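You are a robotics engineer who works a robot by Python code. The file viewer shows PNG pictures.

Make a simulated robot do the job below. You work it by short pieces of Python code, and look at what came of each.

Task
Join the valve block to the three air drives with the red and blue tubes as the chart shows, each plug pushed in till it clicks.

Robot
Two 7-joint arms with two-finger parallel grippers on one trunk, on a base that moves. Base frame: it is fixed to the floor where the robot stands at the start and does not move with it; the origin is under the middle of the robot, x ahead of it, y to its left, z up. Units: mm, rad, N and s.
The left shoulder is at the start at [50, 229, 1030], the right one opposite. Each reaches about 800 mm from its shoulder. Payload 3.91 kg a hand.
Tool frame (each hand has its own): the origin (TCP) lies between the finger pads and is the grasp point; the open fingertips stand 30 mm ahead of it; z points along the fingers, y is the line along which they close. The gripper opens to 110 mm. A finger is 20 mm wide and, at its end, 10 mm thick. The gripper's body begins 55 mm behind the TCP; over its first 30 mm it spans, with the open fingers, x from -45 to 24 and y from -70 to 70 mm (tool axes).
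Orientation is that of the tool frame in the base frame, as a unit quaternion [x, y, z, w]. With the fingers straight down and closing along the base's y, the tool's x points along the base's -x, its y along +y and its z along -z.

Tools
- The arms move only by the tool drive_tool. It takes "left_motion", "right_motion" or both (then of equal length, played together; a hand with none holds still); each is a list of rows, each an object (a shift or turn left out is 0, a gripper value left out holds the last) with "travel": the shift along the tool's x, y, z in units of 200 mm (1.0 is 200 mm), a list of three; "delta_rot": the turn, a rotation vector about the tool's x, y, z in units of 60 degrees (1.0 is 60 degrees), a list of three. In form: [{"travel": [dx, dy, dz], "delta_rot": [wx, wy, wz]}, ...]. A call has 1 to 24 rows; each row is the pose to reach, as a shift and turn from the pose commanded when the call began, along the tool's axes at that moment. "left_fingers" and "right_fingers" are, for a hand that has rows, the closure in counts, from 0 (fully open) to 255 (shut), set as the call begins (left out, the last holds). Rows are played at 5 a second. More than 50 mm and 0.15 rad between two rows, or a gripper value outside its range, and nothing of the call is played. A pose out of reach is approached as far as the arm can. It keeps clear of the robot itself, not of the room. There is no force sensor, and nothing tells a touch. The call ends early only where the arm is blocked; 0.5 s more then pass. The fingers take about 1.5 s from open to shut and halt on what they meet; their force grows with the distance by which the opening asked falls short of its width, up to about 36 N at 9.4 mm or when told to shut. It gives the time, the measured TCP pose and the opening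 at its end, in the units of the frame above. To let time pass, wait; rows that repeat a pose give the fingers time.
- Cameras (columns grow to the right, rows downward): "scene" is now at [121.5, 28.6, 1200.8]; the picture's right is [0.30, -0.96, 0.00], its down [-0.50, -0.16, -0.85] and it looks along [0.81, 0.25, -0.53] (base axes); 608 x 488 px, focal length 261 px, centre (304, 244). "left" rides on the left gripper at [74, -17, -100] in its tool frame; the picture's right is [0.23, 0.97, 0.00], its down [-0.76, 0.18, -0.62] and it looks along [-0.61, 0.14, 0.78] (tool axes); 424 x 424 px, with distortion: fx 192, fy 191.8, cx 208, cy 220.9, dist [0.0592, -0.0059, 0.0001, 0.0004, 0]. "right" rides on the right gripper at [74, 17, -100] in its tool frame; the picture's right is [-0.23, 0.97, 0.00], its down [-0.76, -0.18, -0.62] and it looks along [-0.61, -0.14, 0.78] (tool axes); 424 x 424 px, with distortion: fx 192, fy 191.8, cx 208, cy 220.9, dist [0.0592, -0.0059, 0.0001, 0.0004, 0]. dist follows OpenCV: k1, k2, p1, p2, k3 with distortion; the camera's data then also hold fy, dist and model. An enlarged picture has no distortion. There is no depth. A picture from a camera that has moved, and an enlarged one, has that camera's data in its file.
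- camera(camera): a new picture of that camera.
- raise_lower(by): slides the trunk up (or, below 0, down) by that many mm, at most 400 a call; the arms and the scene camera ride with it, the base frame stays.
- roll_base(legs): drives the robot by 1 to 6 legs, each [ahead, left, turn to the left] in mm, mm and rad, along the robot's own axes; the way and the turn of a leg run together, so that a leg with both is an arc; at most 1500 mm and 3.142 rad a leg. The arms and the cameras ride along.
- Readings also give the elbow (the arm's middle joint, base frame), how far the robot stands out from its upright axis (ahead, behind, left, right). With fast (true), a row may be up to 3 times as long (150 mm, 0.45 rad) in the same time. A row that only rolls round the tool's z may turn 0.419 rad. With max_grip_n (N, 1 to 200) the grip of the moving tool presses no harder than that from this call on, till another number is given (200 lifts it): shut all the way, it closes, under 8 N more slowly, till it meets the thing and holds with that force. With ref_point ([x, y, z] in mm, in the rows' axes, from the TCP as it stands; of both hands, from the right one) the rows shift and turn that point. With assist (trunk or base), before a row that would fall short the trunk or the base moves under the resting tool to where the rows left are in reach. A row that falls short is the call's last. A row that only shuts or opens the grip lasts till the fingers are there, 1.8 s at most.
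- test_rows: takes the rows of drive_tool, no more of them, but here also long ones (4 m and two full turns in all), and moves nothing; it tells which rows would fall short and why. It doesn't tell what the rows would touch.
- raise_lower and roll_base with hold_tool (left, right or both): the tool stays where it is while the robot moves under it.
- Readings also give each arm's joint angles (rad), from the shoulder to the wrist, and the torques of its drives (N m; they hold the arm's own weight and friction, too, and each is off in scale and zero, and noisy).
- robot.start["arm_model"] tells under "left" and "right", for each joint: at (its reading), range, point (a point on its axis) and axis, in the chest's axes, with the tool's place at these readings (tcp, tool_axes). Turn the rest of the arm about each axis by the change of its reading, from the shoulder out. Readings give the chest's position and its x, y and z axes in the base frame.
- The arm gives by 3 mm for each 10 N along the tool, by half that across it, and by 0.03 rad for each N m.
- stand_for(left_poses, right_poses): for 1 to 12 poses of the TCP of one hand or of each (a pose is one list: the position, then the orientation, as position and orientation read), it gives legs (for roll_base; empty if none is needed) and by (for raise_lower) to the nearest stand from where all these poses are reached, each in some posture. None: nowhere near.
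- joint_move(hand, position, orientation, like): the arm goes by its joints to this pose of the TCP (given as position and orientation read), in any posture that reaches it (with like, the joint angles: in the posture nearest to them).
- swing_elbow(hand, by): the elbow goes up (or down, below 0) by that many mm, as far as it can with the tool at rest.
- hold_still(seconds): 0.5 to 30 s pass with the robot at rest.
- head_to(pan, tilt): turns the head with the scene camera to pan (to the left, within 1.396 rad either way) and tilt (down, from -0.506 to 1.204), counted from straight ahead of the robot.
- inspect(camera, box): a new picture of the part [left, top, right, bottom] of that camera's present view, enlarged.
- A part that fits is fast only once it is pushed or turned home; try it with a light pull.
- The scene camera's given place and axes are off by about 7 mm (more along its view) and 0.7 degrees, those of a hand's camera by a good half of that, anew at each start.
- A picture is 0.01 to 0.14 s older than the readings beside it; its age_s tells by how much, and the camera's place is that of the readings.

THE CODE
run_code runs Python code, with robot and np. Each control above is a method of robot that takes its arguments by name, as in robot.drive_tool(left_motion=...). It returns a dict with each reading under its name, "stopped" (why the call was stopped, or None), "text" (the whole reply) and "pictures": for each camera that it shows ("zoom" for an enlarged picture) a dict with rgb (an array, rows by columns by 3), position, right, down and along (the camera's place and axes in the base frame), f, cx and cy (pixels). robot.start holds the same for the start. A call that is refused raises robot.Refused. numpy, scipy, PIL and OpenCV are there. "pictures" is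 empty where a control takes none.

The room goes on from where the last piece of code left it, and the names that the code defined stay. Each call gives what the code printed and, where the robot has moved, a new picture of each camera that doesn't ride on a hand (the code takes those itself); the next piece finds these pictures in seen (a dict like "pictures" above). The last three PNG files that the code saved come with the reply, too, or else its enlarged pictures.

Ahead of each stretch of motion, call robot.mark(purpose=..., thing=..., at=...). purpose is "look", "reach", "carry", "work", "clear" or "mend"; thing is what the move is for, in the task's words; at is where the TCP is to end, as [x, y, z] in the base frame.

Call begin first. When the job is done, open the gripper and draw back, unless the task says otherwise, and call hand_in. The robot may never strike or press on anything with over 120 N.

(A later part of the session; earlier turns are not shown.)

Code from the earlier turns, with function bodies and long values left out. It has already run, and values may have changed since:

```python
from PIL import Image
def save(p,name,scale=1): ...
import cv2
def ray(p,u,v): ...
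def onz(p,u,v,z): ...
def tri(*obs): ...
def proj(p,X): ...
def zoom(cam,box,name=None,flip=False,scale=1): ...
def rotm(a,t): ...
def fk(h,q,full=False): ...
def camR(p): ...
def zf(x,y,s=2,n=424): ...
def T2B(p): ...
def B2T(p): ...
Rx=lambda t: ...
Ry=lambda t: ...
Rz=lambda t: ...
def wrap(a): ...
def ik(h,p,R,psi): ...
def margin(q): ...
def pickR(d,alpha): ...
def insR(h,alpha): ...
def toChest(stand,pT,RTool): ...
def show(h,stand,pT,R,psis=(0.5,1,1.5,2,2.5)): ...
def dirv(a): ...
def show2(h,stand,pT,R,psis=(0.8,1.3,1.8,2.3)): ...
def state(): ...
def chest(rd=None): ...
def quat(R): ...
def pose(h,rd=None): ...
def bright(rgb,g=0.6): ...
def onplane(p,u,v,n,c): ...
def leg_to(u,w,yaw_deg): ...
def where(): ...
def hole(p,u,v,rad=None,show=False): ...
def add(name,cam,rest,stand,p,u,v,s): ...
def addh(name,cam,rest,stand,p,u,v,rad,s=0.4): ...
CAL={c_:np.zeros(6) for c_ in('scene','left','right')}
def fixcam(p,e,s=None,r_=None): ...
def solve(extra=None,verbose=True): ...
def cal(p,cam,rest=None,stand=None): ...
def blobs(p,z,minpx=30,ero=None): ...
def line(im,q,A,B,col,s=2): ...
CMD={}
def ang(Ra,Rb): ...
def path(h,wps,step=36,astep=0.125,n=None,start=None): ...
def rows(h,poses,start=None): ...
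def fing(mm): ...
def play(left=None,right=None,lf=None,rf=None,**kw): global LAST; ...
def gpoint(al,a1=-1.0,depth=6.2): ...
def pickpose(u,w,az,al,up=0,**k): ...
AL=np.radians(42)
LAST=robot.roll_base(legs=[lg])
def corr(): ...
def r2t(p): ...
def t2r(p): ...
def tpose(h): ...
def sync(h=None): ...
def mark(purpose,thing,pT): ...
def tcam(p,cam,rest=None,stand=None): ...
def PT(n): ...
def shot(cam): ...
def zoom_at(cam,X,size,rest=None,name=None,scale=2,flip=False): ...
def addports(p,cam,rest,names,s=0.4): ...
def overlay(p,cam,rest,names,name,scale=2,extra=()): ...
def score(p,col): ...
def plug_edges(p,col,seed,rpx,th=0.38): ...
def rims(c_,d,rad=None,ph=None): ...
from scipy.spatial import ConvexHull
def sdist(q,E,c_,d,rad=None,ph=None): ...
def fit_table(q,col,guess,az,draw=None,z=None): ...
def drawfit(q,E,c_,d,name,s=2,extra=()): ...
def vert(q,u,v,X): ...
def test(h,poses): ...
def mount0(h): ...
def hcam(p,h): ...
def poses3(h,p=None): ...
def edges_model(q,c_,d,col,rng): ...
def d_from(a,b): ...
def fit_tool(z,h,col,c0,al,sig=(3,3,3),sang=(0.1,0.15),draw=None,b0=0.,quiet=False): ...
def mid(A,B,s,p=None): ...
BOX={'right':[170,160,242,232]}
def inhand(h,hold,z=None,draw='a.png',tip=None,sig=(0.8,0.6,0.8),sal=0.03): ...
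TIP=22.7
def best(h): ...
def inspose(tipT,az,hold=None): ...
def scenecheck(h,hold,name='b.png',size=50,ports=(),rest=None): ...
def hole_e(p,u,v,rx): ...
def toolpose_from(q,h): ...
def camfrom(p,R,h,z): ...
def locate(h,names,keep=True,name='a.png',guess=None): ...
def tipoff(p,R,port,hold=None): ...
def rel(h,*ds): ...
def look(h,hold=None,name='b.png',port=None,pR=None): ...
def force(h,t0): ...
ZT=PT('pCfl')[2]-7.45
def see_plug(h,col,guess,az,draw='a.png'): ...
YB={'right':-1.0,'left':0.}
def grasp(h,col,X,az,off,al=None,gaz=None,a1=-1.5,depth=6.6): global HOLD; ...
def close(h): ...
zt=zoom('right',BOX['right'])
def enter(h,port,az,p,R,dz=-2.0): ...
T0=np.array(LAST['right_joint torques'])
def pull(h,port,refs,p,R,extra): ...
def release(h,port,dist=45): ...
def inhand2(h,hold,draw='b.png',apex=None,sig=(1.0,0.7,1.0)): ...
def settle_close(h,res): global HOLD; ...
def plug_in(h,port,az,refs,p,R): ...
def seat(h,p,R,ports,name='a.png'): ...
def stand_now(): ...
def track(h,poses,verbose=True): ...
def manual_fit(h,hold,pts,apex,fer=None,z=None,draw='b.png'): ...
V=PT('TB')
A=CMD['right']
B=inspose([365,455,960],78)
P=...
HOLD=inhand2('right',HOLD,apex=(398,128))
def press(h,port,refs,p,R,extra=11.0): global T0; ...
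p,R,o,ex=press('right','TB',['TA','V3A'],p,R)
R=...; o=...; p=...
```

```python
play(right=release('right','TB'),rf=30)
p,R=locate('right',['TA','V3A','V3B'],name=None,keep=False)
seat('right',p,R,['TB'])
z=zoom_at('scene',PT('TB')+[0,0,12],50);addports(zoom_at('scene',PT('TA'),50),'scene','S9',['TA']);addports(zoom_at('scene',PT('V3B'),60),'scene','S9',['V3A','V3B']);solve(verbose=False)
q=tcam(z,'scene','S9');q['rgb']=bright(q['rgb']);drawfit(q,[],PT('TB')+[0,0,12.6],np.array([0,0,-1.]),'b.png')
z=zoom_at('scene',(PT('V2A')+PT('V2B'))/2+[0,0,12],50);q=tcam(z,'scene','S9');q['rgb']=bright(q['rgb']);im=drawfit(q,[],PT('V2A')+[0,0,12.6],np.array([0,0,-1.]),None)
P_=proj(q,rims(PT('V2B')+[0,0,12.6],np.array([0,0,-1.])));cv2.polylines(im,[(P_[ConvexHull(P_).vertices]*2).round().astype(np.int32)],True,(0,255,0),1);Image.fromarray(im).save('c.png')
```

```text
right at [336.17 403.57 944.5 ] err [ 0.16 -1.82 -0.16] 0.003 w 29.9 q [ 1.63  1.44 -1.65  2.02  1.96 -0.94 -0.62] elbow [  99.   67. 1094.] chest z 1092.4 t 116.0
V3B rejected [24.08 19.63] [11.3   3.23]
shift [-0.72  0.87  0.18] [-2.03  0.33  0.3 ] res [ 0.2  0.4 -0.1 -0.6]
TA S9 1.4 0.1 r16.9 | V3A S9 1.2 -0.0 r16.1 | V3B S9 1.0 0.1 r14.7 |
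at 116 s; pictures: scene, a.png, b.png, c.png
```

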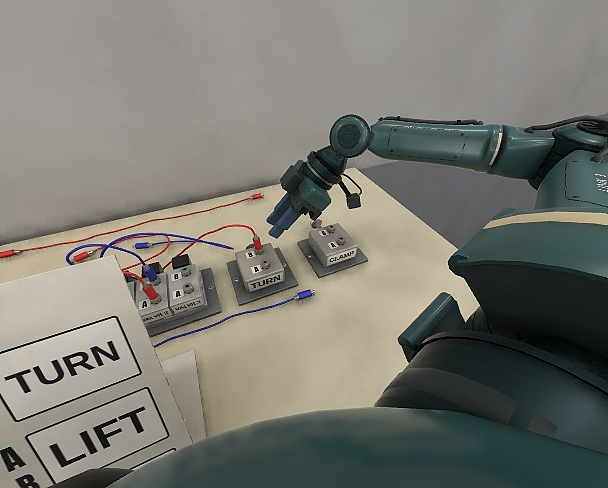

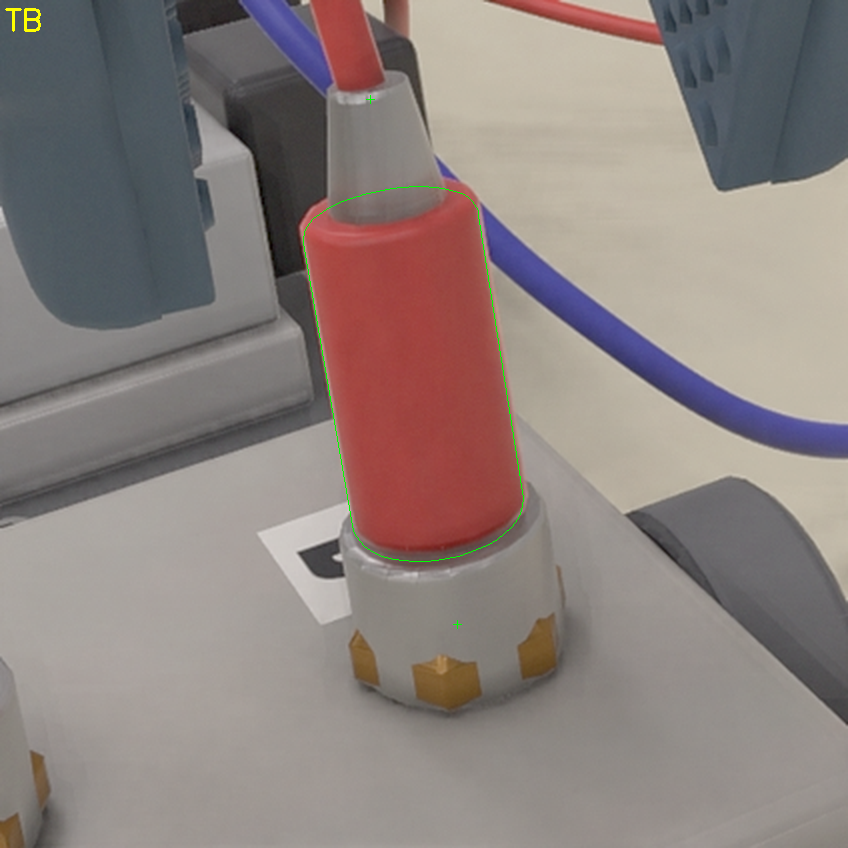

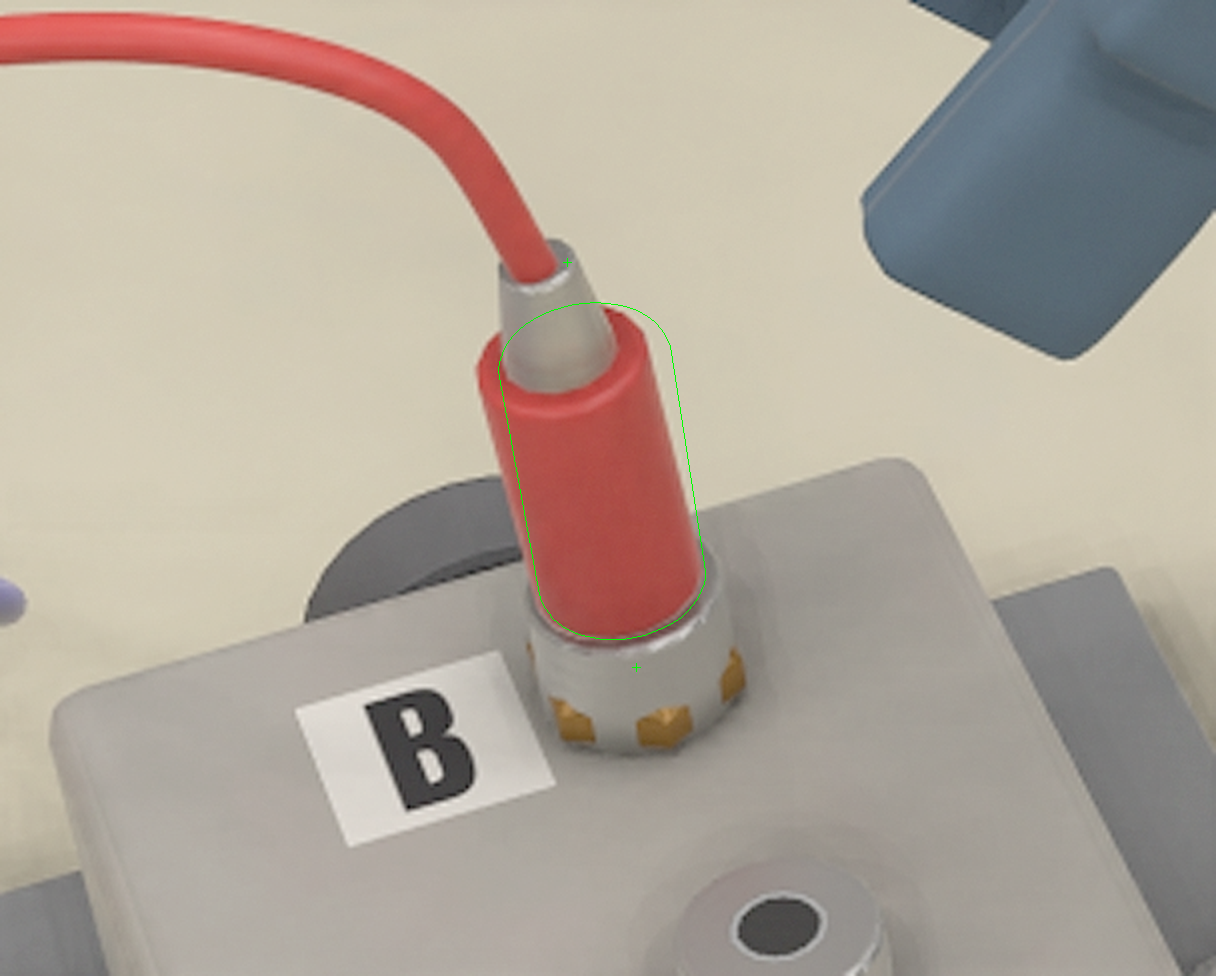

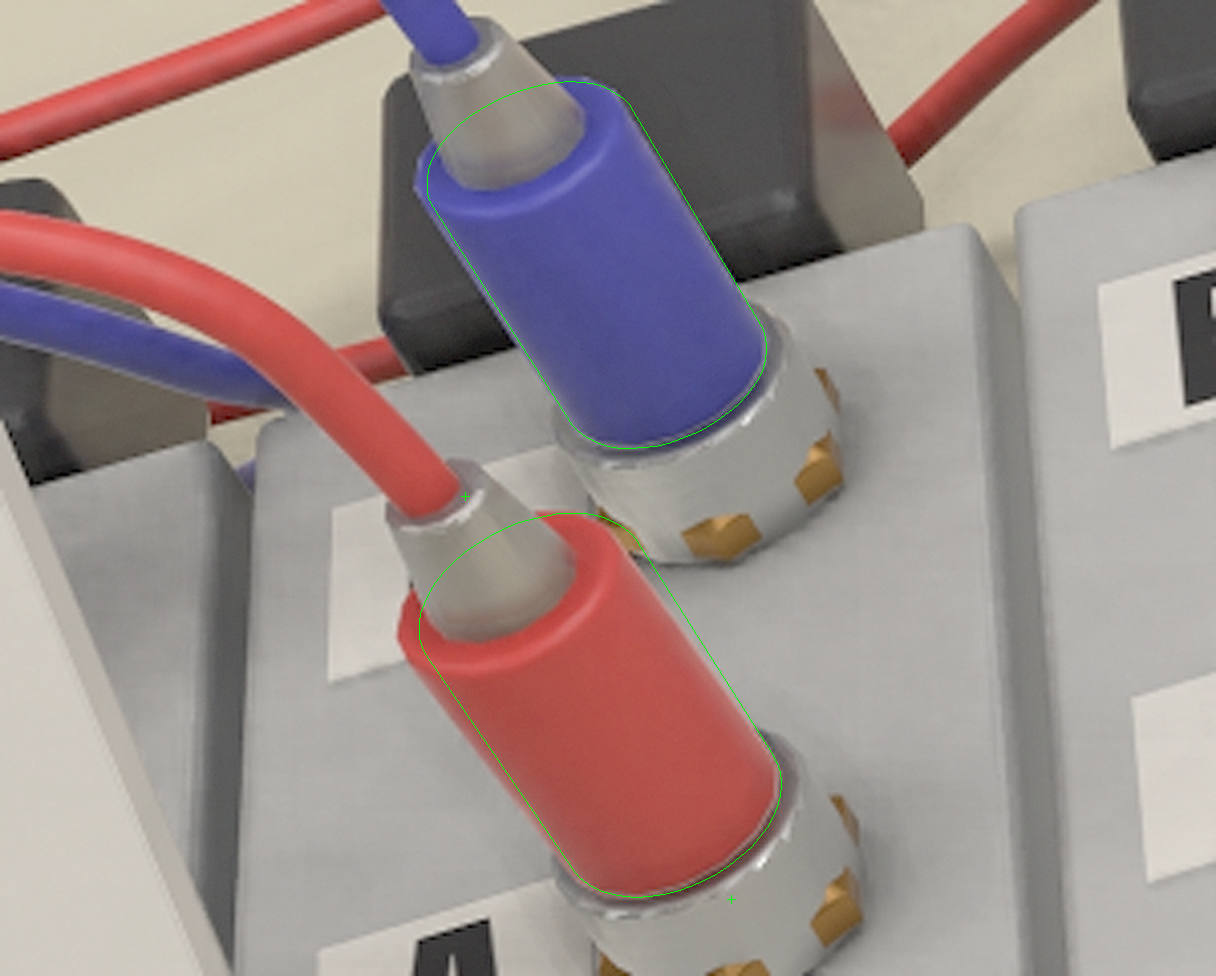

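```python
AL2=np.radians(39)
A=CMD['right'];g=pickpose(618,386,-49,AL2,up=50)
P=path('right',[(A[0]+[10,-35,50],A[1]),mid(A,g,0.5,[455,345,1030]),mid(A,g,0.9,[570,385,975]),g]);print(len(P));track('right',P[::4]+[pickpose(618,386,-49,AL2)])
if test('right',P+[pickpose(618,386,-49,AL2)]):
    mark('reach','right plug of the far red tube',pickpose(618,386,-49,AL2)[0]);play(right=P,rf=48)
    X,az,off=see_plug('right','red',(618,386),-90);h_=shot('right');save(h_,'h.png',2)
```

```text
19
[338. 396. 959.] [ 1.93  1.46 -1.92  2.01  2.01 -0.96 -0.65] psi 1.6 
[ 375.  356. 1015.] [ 1.96  1.33 -1.73  1.8   1.92 -1.36 -0.75] psi 1.5 
[ 440.  345. 1030.] [ 2.01  1.05 -1.79  1.55  1.68 -1.57 -0.98] psi 1.6 
[ 514.  361. 1013.] [ 1.96  0.75 -1.92  1.29  1.4  -1.57 -1.21] psi 1.8 
[588. 392. 945.] [ 1.74  0.43 -2.05  0.92  1.12 -1.43 -1.36] psi 2.0 
[606. 400. 848.] [ 1.52  0.27 -2.12  0.64  1.07 -1.26 -1.35] psi 2.1 
right at [605.44 398.71 898.3 ] err [-0.74 -0.89  0.1 ] 0.008 w 47.9 q [ 1.59  0.33 -1.98  0.74  0.97 -1.36 -1.4 ] elbow [ 264.  345. 1088.] chest z 1091.4 t 120.2
in tool c [-43.91   0.19  57.84] lean 42.2 side 41.2 tip [-32.43  15.13  70.5 ] n 220 med|e| 0.15 bias 0.06
plug at [616.24 385.78 827.94] -> [616.27 385.76 827.81] az -90.4 pitch 2.1
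at 120 s; pictures: scene, a.png, h.png
```

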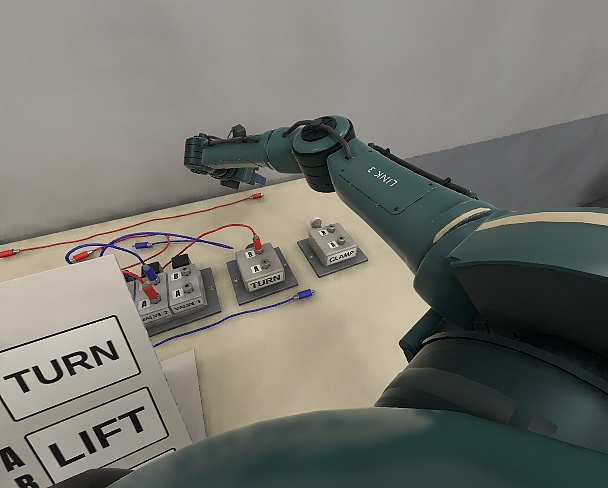

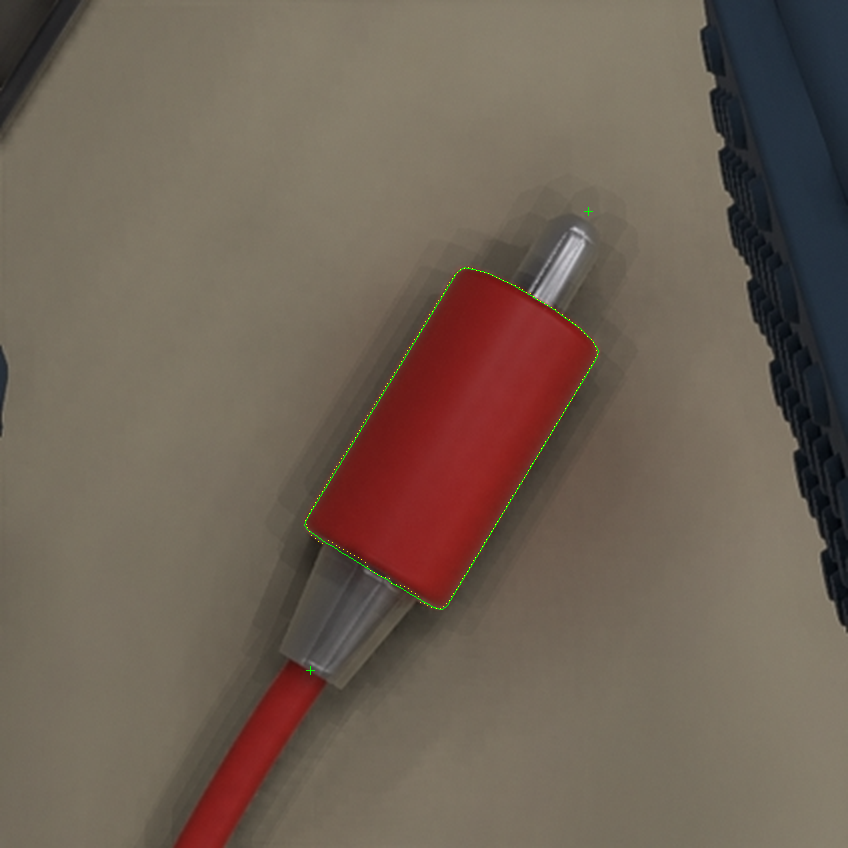

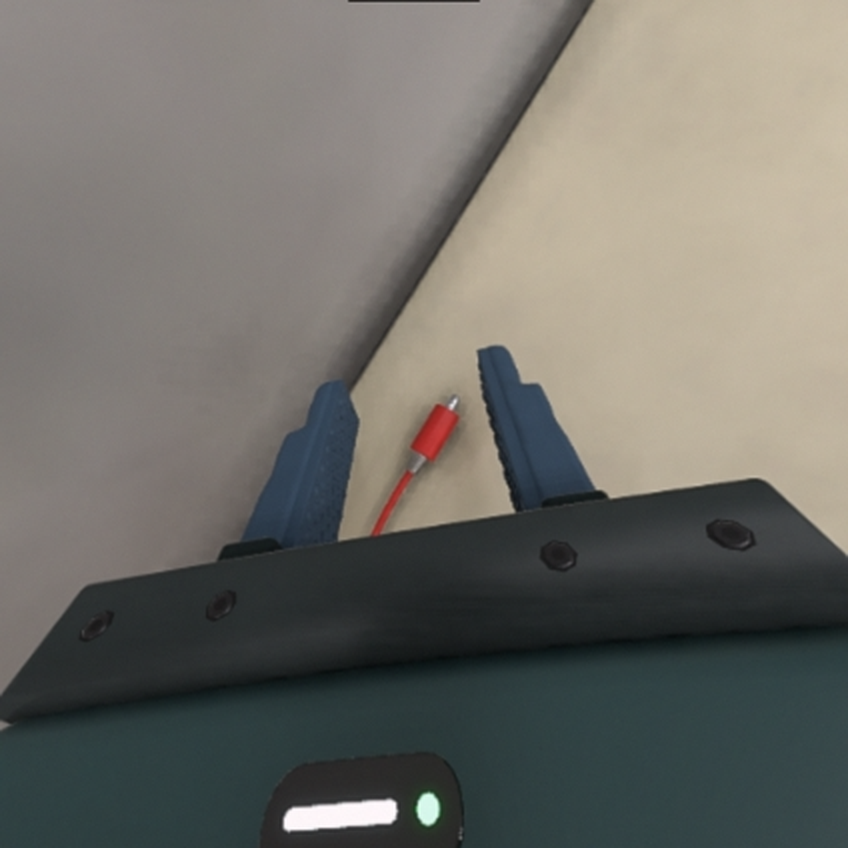

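```python
def see_plug(h,col,guess,az,draw='a.png',size=72):
    g=np.array([guess[0],guess[1],ZT+7]);z=zoom_at(h,g,size);p,R=best(h);d0=R.T@dirv(az)
    c_,d_=fit_tool(z,h,col,R.T@(g-p),np.arctan2(d0[0],d0[2]),sig=(6,6,6),b0=np.arcsin(d0[1]),draw=draw,sang=(0.06,0.3))
    X=p+R@c_;o=p+R@hcam(z,h)['position'];zz=ZT+7+0.3*np.clip(X[2]-ZT-7,-1.5,1.5);Xc=o+(X-o)*(zz-o[2])/(X[2]-o[2]);D=R@d_
    a=np.degrees(np.arctan2(D[1],D[0]));print('plug at',X,'->',Xc,'az %.1f pitch %.1f'%(a,np.degrees(np.arcsin(D[2]))))
    return Xc,a,p-CMD[h][0]
res=grasp('right','red',X,az,off,al=AL2,gaz=-52,a1=-2.5)
if res is not None and np.linalg.norm(res[0]-res[1])<4:
    settle_close('right',res);z=zoom('right',BOX['right']);q=hcam(z,'right');q['rgb']=bright(q['rgb']);drawfit(q,[],HOLD['c'],HOLD['d'],'b.png');
```

```text
right at [602.26 400.8  847.8 ] err [-2.44 -0.72  0.1 ] 0.002 w 47.9 q [ 1.47  0.24 -1.97  0.56  0.96 -1.32 -1.38] elbow [ 262.  374. 1052.] chest z 1091.4 t 121.4
in tool c [-2.67 -1.05 28.83] lean 39.6 side 37.8 tip [ 8.75 12.87 42.66] n 195 med|e| 0.23 bias 0.10
depth 6.4 a1 -3.7
right at [602.21 401.21 847.9 ] err [-2.5  -0.31  0.2 ] 0.004 w 13.4 q [ 1.47  0.24 -1.97  0.56  0.96 -1.32 -1.38] elbow [ 262.  374. 1052.] chest z 1091.4 t 122.7
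at 123 s; pictures: scene, a.png, b.png
```

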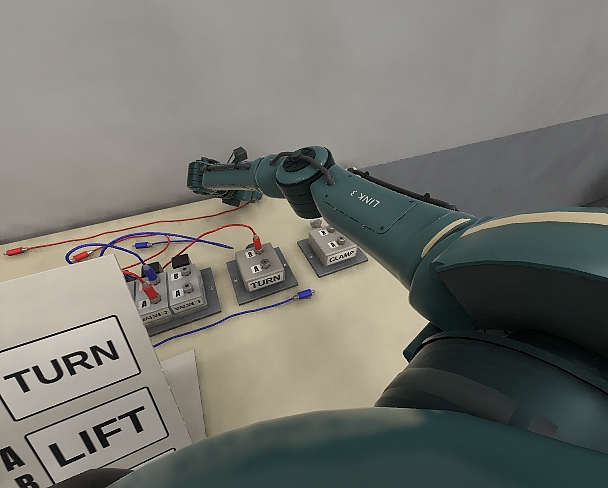

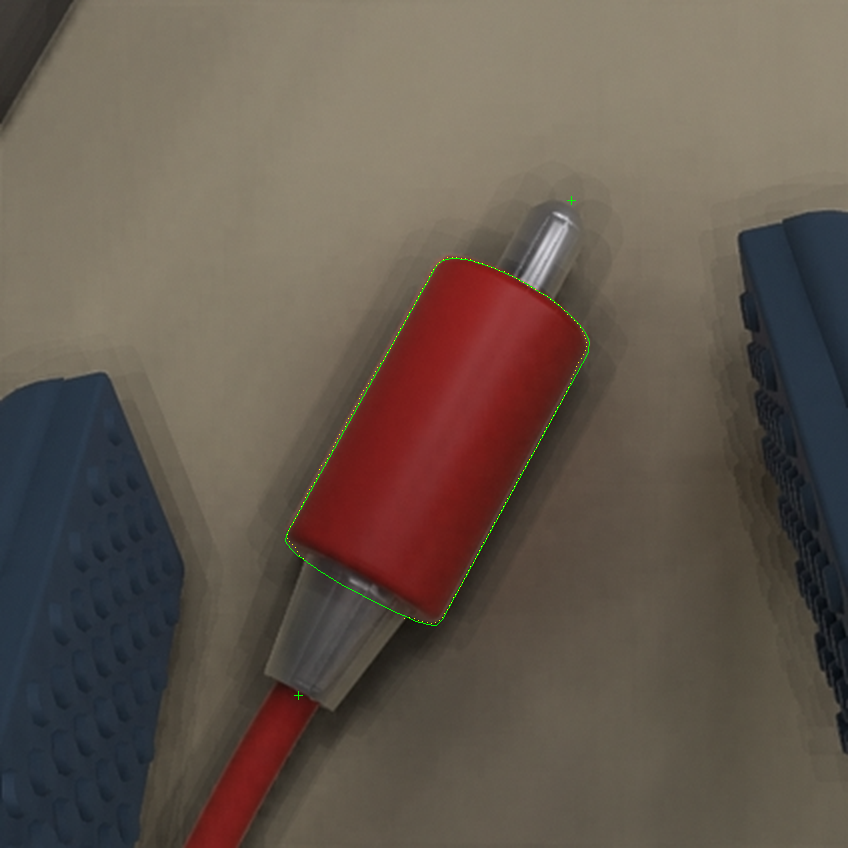

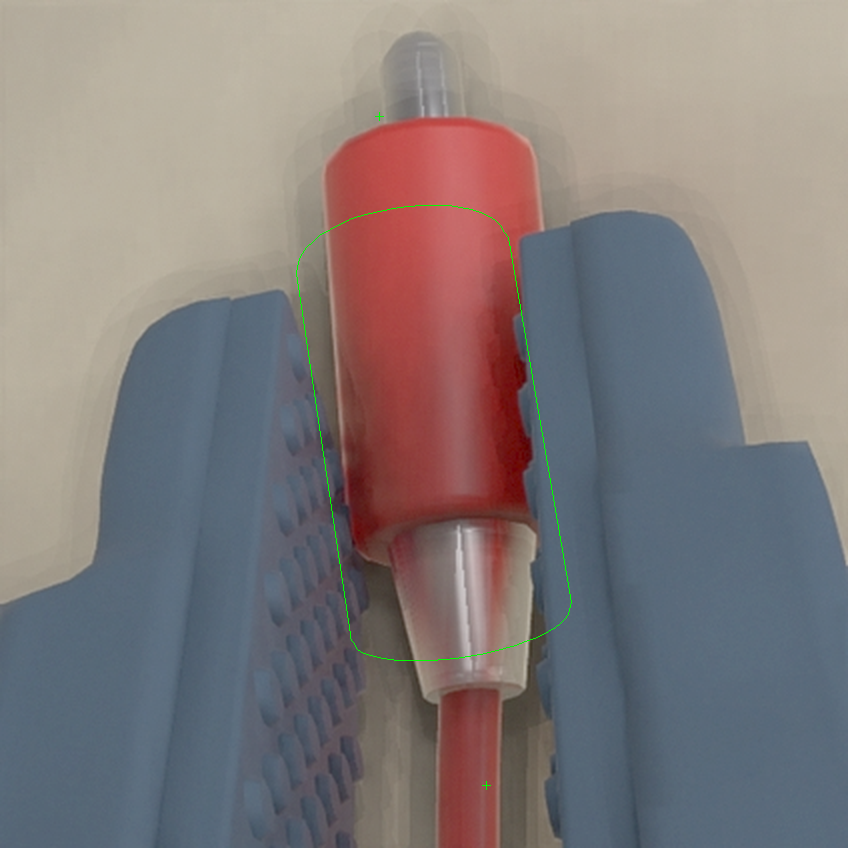

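```python
p0,R0_=CMD['right'];g=(p0+8*dirv(-52),R0_)
mark('mend','fuller grip on the right plug of the far red tube',g[0])
assert test('right',[g])
play(right=[(p0,R0_),(p0+4*dirv(-52),R0_),g],rf=18);close('right')
HOLD=dict(HOLD,c=gpoint(AL2,-2.5,6.4)+[0,-1,0]);H2=inhand('right',dict(HOLD),draw='b.png',sig=(2,1,2))
```

```text
right at [607.75 394.41 847.2 ] err [-1.89 -0.81 -0.5 ] 0.002 w 18.1 q [ 1.46  0.23 -1.96  0.5   0.96 -1.3  -1.41] elbow [ 261.  378. 1049.] chest z 1091.4 t 123.9
right at [607.76 394.5  847.5 ] err [-1.87 -0.71 -0.2 ] 0.004 w 13.0 q [ 1.46  0.23 -1.96  0.5   0.96 -1.3  -1.41] elbow [ 261.  378. 1049.] chest z 1091.4 t 124.9
in hand c [-1.45  0.39 29.08] lean 38.7 side 0.9 tip [12.75  0.77 46.79] n 103 med 0.36 depth 7.2 a1 -4.6
at 125 s; pictures: scene, b.png
```

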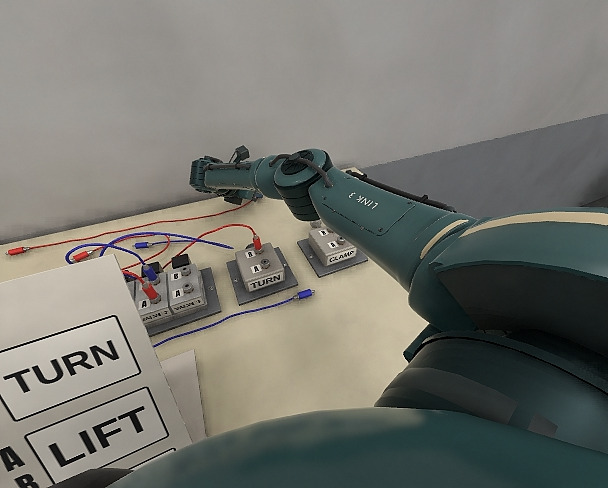

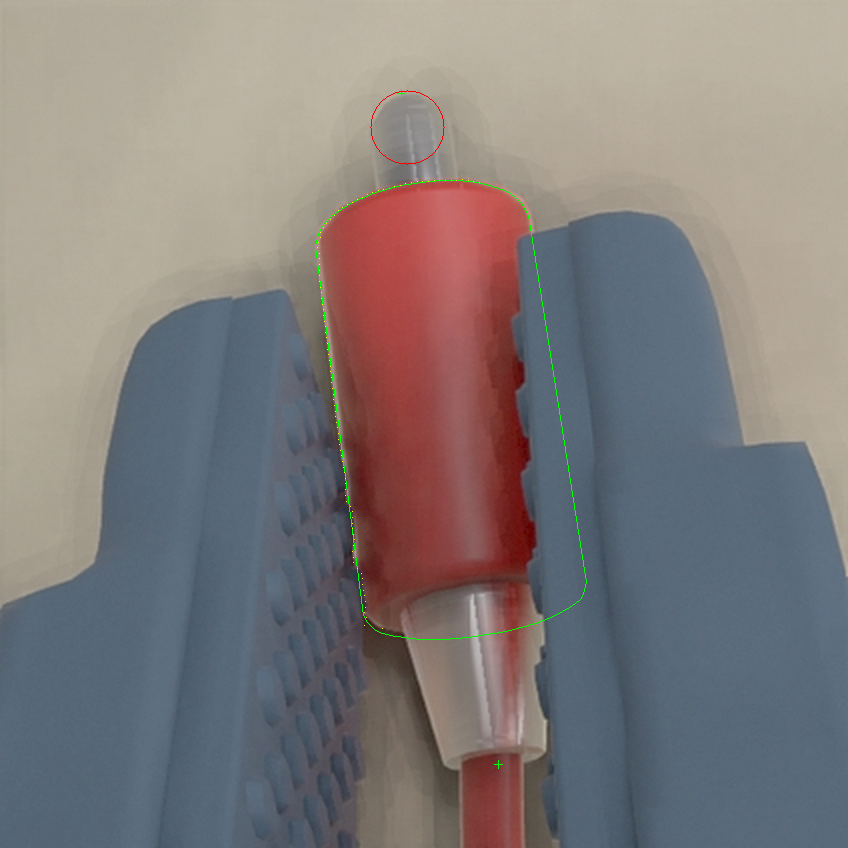

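```python
print(CAL['right'][:3],np.degrees(CAL['right'][3:]));YB['right']=0.2
HOLD=dict(H2,al=AL2,b=0.,d=d_from(AL2,0))
V=PT('V3A');A=CMD['right'];B=inspose([420,150,1010],75)
P=path('right',[(A[0]+[-12,-8,40],A[1]),mid(A,B,0.45,[530,240,990]),B,inspose([330,330,1040],75),inspose([300,560,1020],75),inspose([300,610,975],75),inspose(V+[0,0,42],75),inspose(V+[0,0,14],75)],step=42,astep=.135);print(len(P));track('right',P[::4])
if test('right',P[:24]):
    mark('carry','far red tube to valve 3 A',inspose(V-[0,0,10],75)[0]);play(right=P)
    z2=zoom_at('scene',[420,560,900],240,name='c.png')
    H2=inhand2('right',HOLD)
    p,R=locate('right',['V3A','V3B']);print(tipoff(p,R,'V3A',H2),R@H2['d'])
```

```text
[-0.22 -0.53  4.79] [0.27 0.32 0.37]
30
[604. 392. 867.] [ 1.5   0.3  -1.91  0.63  0.91 -1.36 -1.39] psi 1.9 
[560. 306. 957.] [ 1.72  0.74 -1.76  1.06  1.2  -1.5  -1.35] psi 1.7 
[ 511.  212. 1006.] [ 1.83  1.06 -1.64  1.07  1.56 -1.58 -1.41] psi 1.5 
[ 448.  143. 1040.] [ 1.82  1.3  -1.47  0.99  1.89 -1.72 -1.37] psi 1.3 
[ 367.  194. 1073.] [ 0.53  1.61 -0.15  1.47  2.17 -1.61 -0.99] psi 1.3 
[ 318.  350. 1084.] [ 0.83  1.38 -0.25  1.95  1.98 -1.54 -0.41] psi 1.1 
[ 296.  511. 1070.] [ 1.11  0.84 -0.51  2.1   1.58 -1.65  0.08] psi 0.9 
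[296. 580. 958.] [ 0.93  0.74 -0.74  2.12  1.26 -1.41  0.09] psi 1.0 
right at [295.27 579.24 938.1 ] err [-1.1  -0.44  1.06] 0.006 w 13.0 q [ 1.68  0.95 -1.72  2.12  1.45 -0.81  0.22] elbow [ 209.  165. 1109.] chest z 1091.5 t 131.9
in hand c [-1.57  0.37 29.36] lean 38.7 side 0.7 tip [12.62  0.64 47.08] n 96 med 0.33 depth 7.0 a1 -4.8
apex [400.36  94.14] contrast 43
in hand c [-1.54  0.36 29.3 ] lean 37.8 side 0.6 tip [12.39  0.61 47.22] n 93 med 0.35 depth 7.1 a1 -4.6
shift [-0.24 -0.39 -0.27] [-0.18  0.11 -0.17] res [ 0.2 -0.1 -0.2  0. ]
[-1.4   0.35 14.42] [-0.    0.03 -1.  ]
at 132 s; pictures: scene, c.png, b.png, a.png
```

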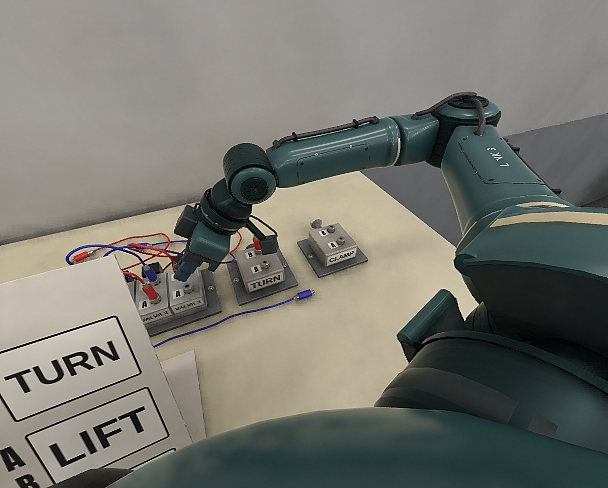

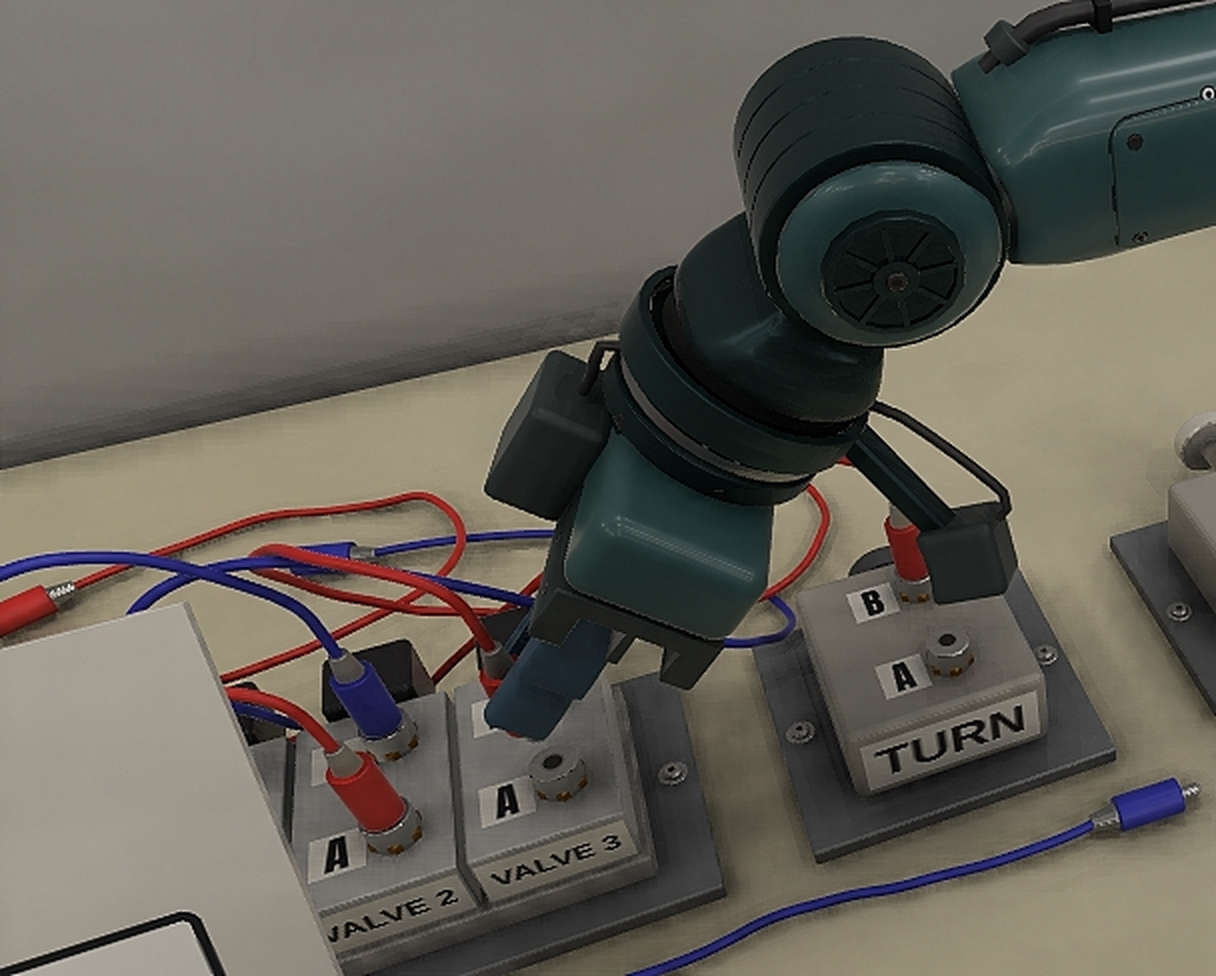

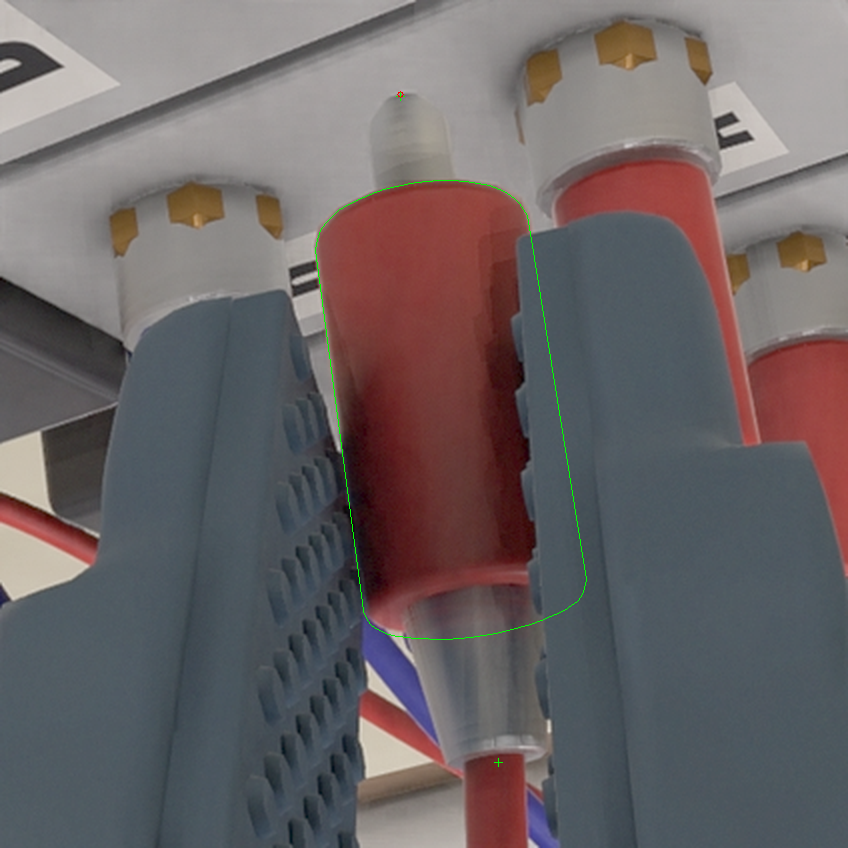

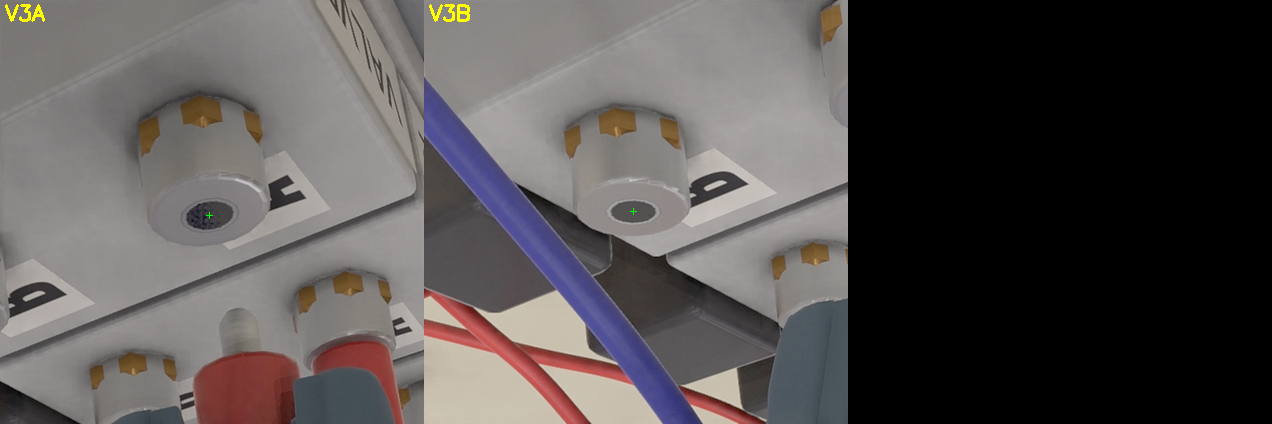

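```python
H3=manual_fit('right',H2,[(322,225),(340,207),(370,191),(410,182),(450,180),(490,186),(520,202),(528,222),(317,250),(328,345),(339,440),(362,600),(370,621),(385,631),(400,635)],(402,93),(497,751))
print(tipoff(p,R,'V3A',H3),R@H3['d'])
z=zoom_at('scene',PT('V3A')+[0,0,20],50);q=tcam(z,'scene');q['rgb']=bright(q['rgb']);print(proj(q,PT('V3A'))*2);drawfit(q,[],p+R@H3['c'],R@H3['d'],'c.png',extra=[PT('V3A')]);
```

```text
c [-1.72  0.27 29.95] lean 37.1 side 0.8 depth 6.6 a1 -5.0 [ 0.5  0.5  0.8 -0.4 -1.  -0.9  0.9 -0.1 -1.  -0.1  0.8 -0.8 -0.1  1.2  1.6 -0.2  0.8  0.1  0.4 -0.1  3. ]
[-1.14  1.16 14.04] [-0.    0.04 -1.  ]
[705.76 660.09]
at 132 s; pictures: b.png, c.png
```

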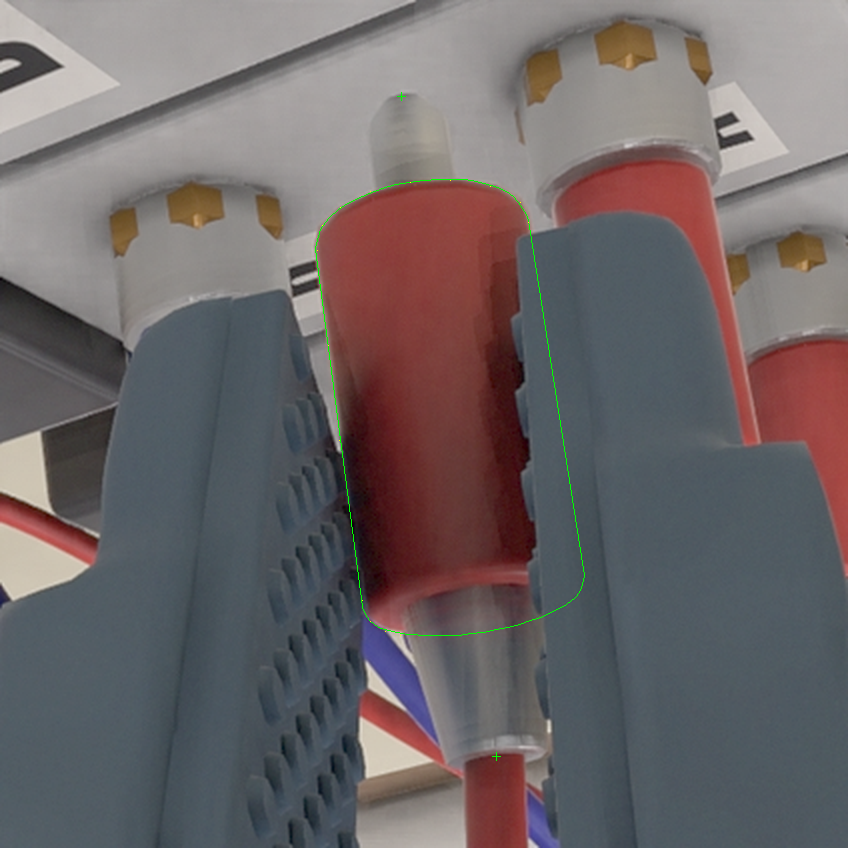

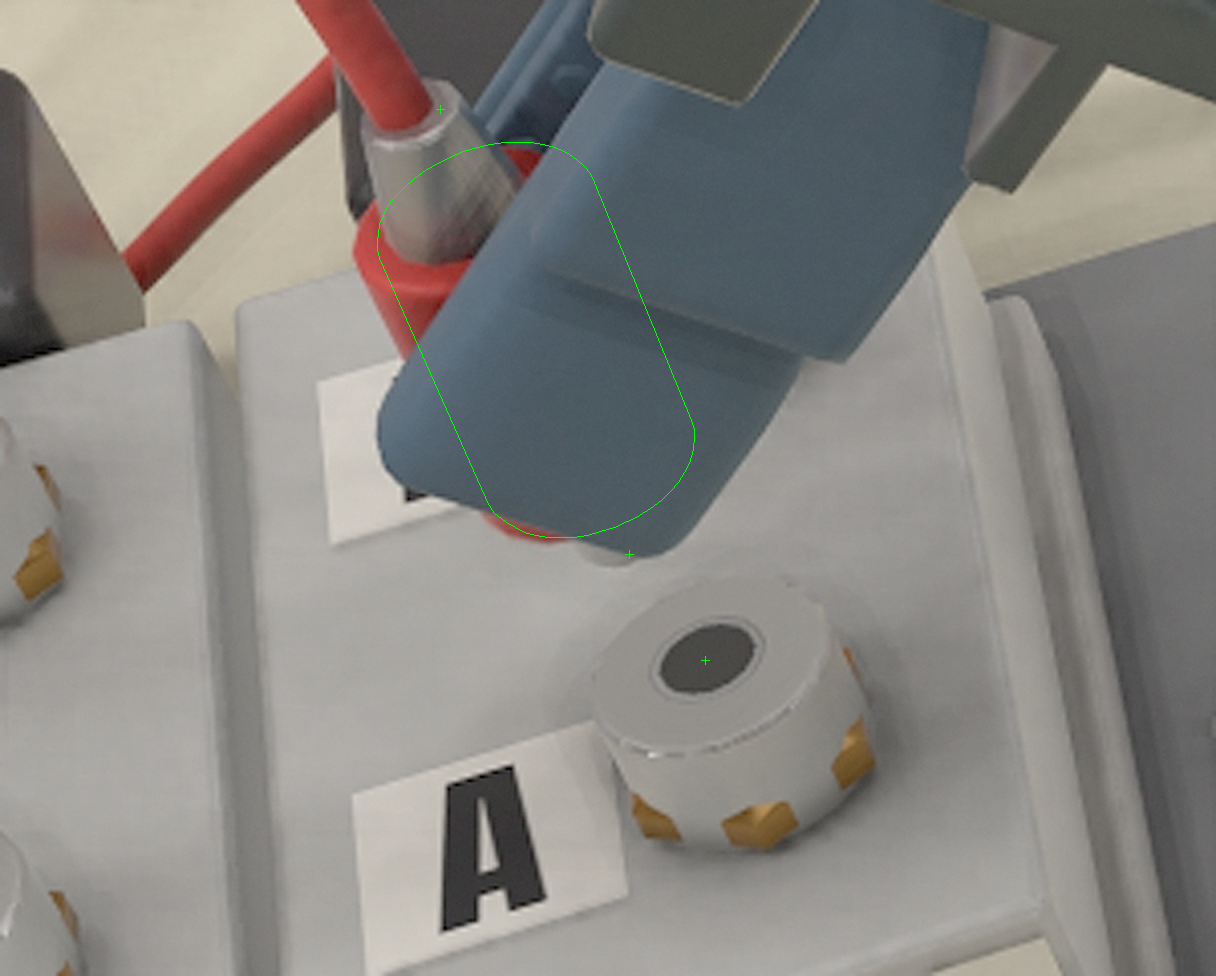

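```python
def adjust(h,hold,lean,along):
    tip=hold['c']+TIP*hold['d'];o=hcam(zt,h)['position'];r_=(tip-o)/np.linalg.norm(tip-o);d=d_from(np.radians(lean),hold.get('b',0))
    return dict(hold,al=np.radians(lean),d=d,c=tip+along*r_-TIP*d)
HOLD=adjust('right',H3,39.3,1.0);print(tipoff(p,R,'V3A'))
drawfit(q,[],p+R@HOLD['c'],R@HOLD['d'],'d.png',extra=[PT('V3A')])
def plug_in(h,port,az,refs,p,R):
    gs=enter(h,port,az,p,R)
    p,R=locate(h,refs,name=None,guess=gs,keep=False);o=tipoff(p,R,port);print('mouth',o);look(h,port=port,pR=(p,R),name='c.png')
    if np.hypot(o[0],o[1])>1.7 or o[2]>-0.2: print('not in the mouth');return p,R
    p,R,o,ex=press(h,port,refs,p,R)
    if o[2]<-9.0: p,R,o=pull(h,port,refs,p,R,ex)
    return p,R
p,R=plug_in('right','V3A',75,['V3B'],p,R)
```

```text
[-0.82  1.98 13.57]
right at [294.63 577.31 924.2 ] err [-2.   -0.5   2.75] 0.004 w 13.0 q [ 1.65  0.95 -1.73  2.13  1.4  -0.79  0.23] elbow [ 211.  166. 1104.] chest z 1091.5 t 132.8
shift [ 0.26 -0.38 -0.32] [-0.15  0.03 -0.15] res [-0.1 -0. ]
mouth [ 0.03  0.19 -0.68]
right at [295.38 576.81 911.4 ] err [-1.23 -0.84 10.37] 0.026 w 13.0 q [ 1.61  0.96 -1.74  2.13  1.35 -0.75  0.23] elbow [ 212.  165. 1100.] chest z 1091.9 t 133.9
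V3B rejected [23.45 14.61] [21.72  7.95]
pressed [  0.   0. -10.] F [-2.26 -3.76 19.53]
right at [295.69 578.59 913.5 ] err [-0.92  0.93 -3.03] 0.007 w 13.0 q [ 1.65  0.94 -1.76  2.12  1.4  -0.77  0.23] elbow [ 216.  171. 1103.] chest z 1089.4 t 134.6
V3B rejected [47.41 23.91] [21.72  7.95]
pulled [  0.   0. -10.] F [-0.94  3.66 -7.54]
at 135 s; pictures: scene, c.png, a.png, b.png
```

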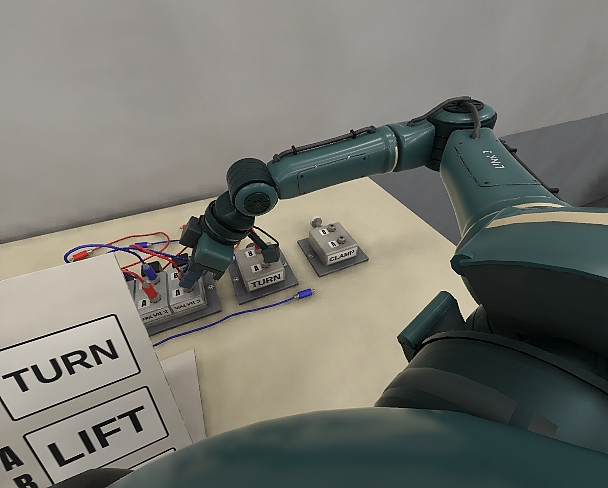

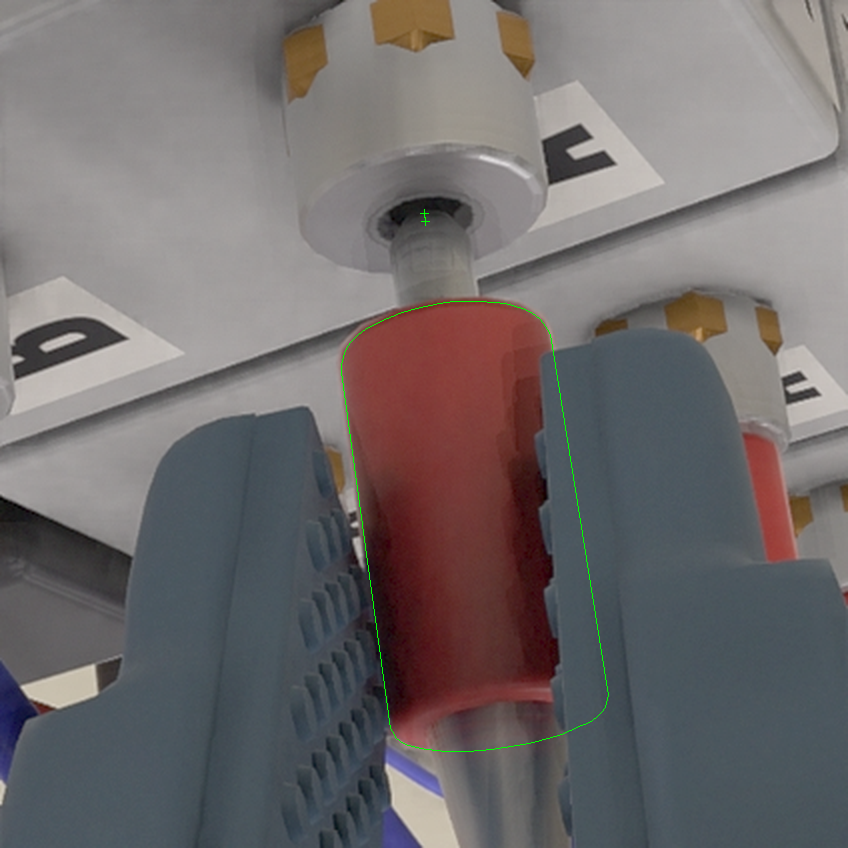

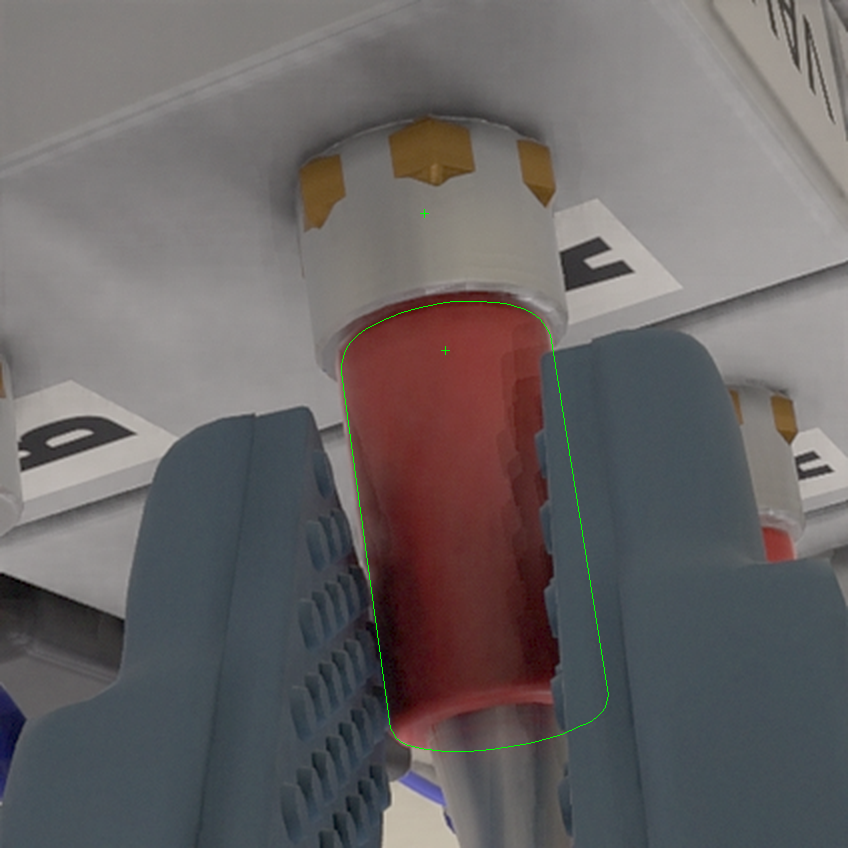

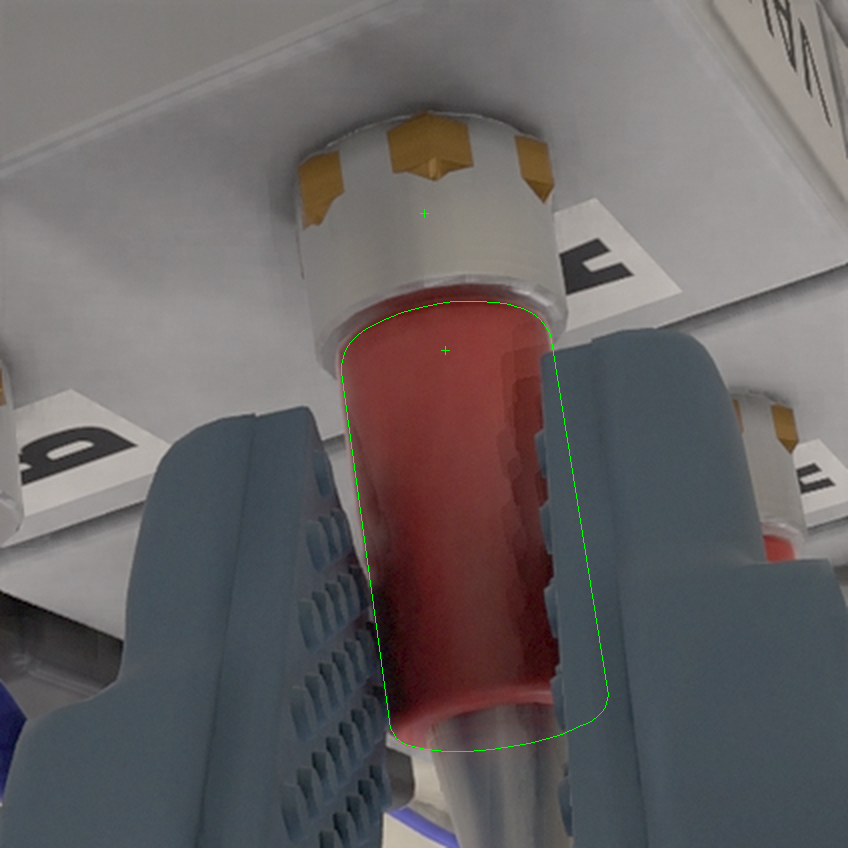

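```python
q=hcam(shot('right'),'right');print([onplane(q,x_/2,y_/2,[1,0,0],24).round() for x_,y_ in((765,480),(85,587))])
play(right=release('right','V3A'),rf=30)
AL3=np.radians(45)
A=CMD['right'];g=pickpose(235,399,-80,AL3,up=55)
P=path('right',[(A[0]+[-25,-60,40],A[1]),mid(A,g,0.5,[235,410,1000]),mid(A,g,0.9,[230,405,950]),g]);print(len(P));track('right',P[::4]+[pickpose(235,399,-80,AL3)])
if test('right',P+[pickpose(235,399,-80,AL3)]):
    mark('reach','right plug of the front blue tube',pickpose(235,399,-80,AL3)[0]);play(right=P)
    X,az,off=see_plug('right','blue',(235,399),-90);S10=zoom_at('scene',[420,560,900],240,name='b.png')
```

```text
[array([ 24.,  54., -57.]), array([ 24., -52., -57.])]
right at [288.1  550.29 949.6 ] err [-0.75 -0.09  0.13] 0.006 w 29.8 q [ 1.72  1.06 -1.71  2.19  1.51 -0.84  0.15] elbow [ 192.  141. 1111.] chest z 1089.9 t 136.2
16
[283. 537. 959.] [ 1.69  1.11 -1.64  2.22  1.54 -0.89  0.13] psi 1.6 
[250. 450. 996.] [ 1.78  1.28 -1.49  2.31  1.77 -1.32 -0.04] psi 1.5 
[ 235.  410. 1000.] [ 1.78  1.11 -1.41  2.28  1.77 -1.81 -0.04] psi 1.5 
[230. 405. 967.] [ 1.84  0.83 -1.71  2.23  1.71 -2.03  0.01] psi 1.7 LIMIT
[232. 414. 850.] [ 1.6   0.59 -1.97  2.08  1.45 -2.01  0.07] psi 1.8 LIMIT
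right at [231.94 414.06 904.1 ] err [-0.43  0.15 -0.74] 0.002 w 29.8 q [ 1.94  0.52 -2.15  2.13  1.69 -1.86  0.04] elbow [ 248.  282. 1178.] chest z 1089.7 t 139.8
in tool c [-43.37   0.58  63.69] lean 48.6 side 12.6 tip [-26.74   5.53  78.33] n 220 med|e| 0.24 bias 0.04
plug at [233.48 399.19 828.25] -> [233.52 399.14 827.9 ] az -92.7 pitch 3.6
at 140 s; pictures: scene, a.png, b.png
```

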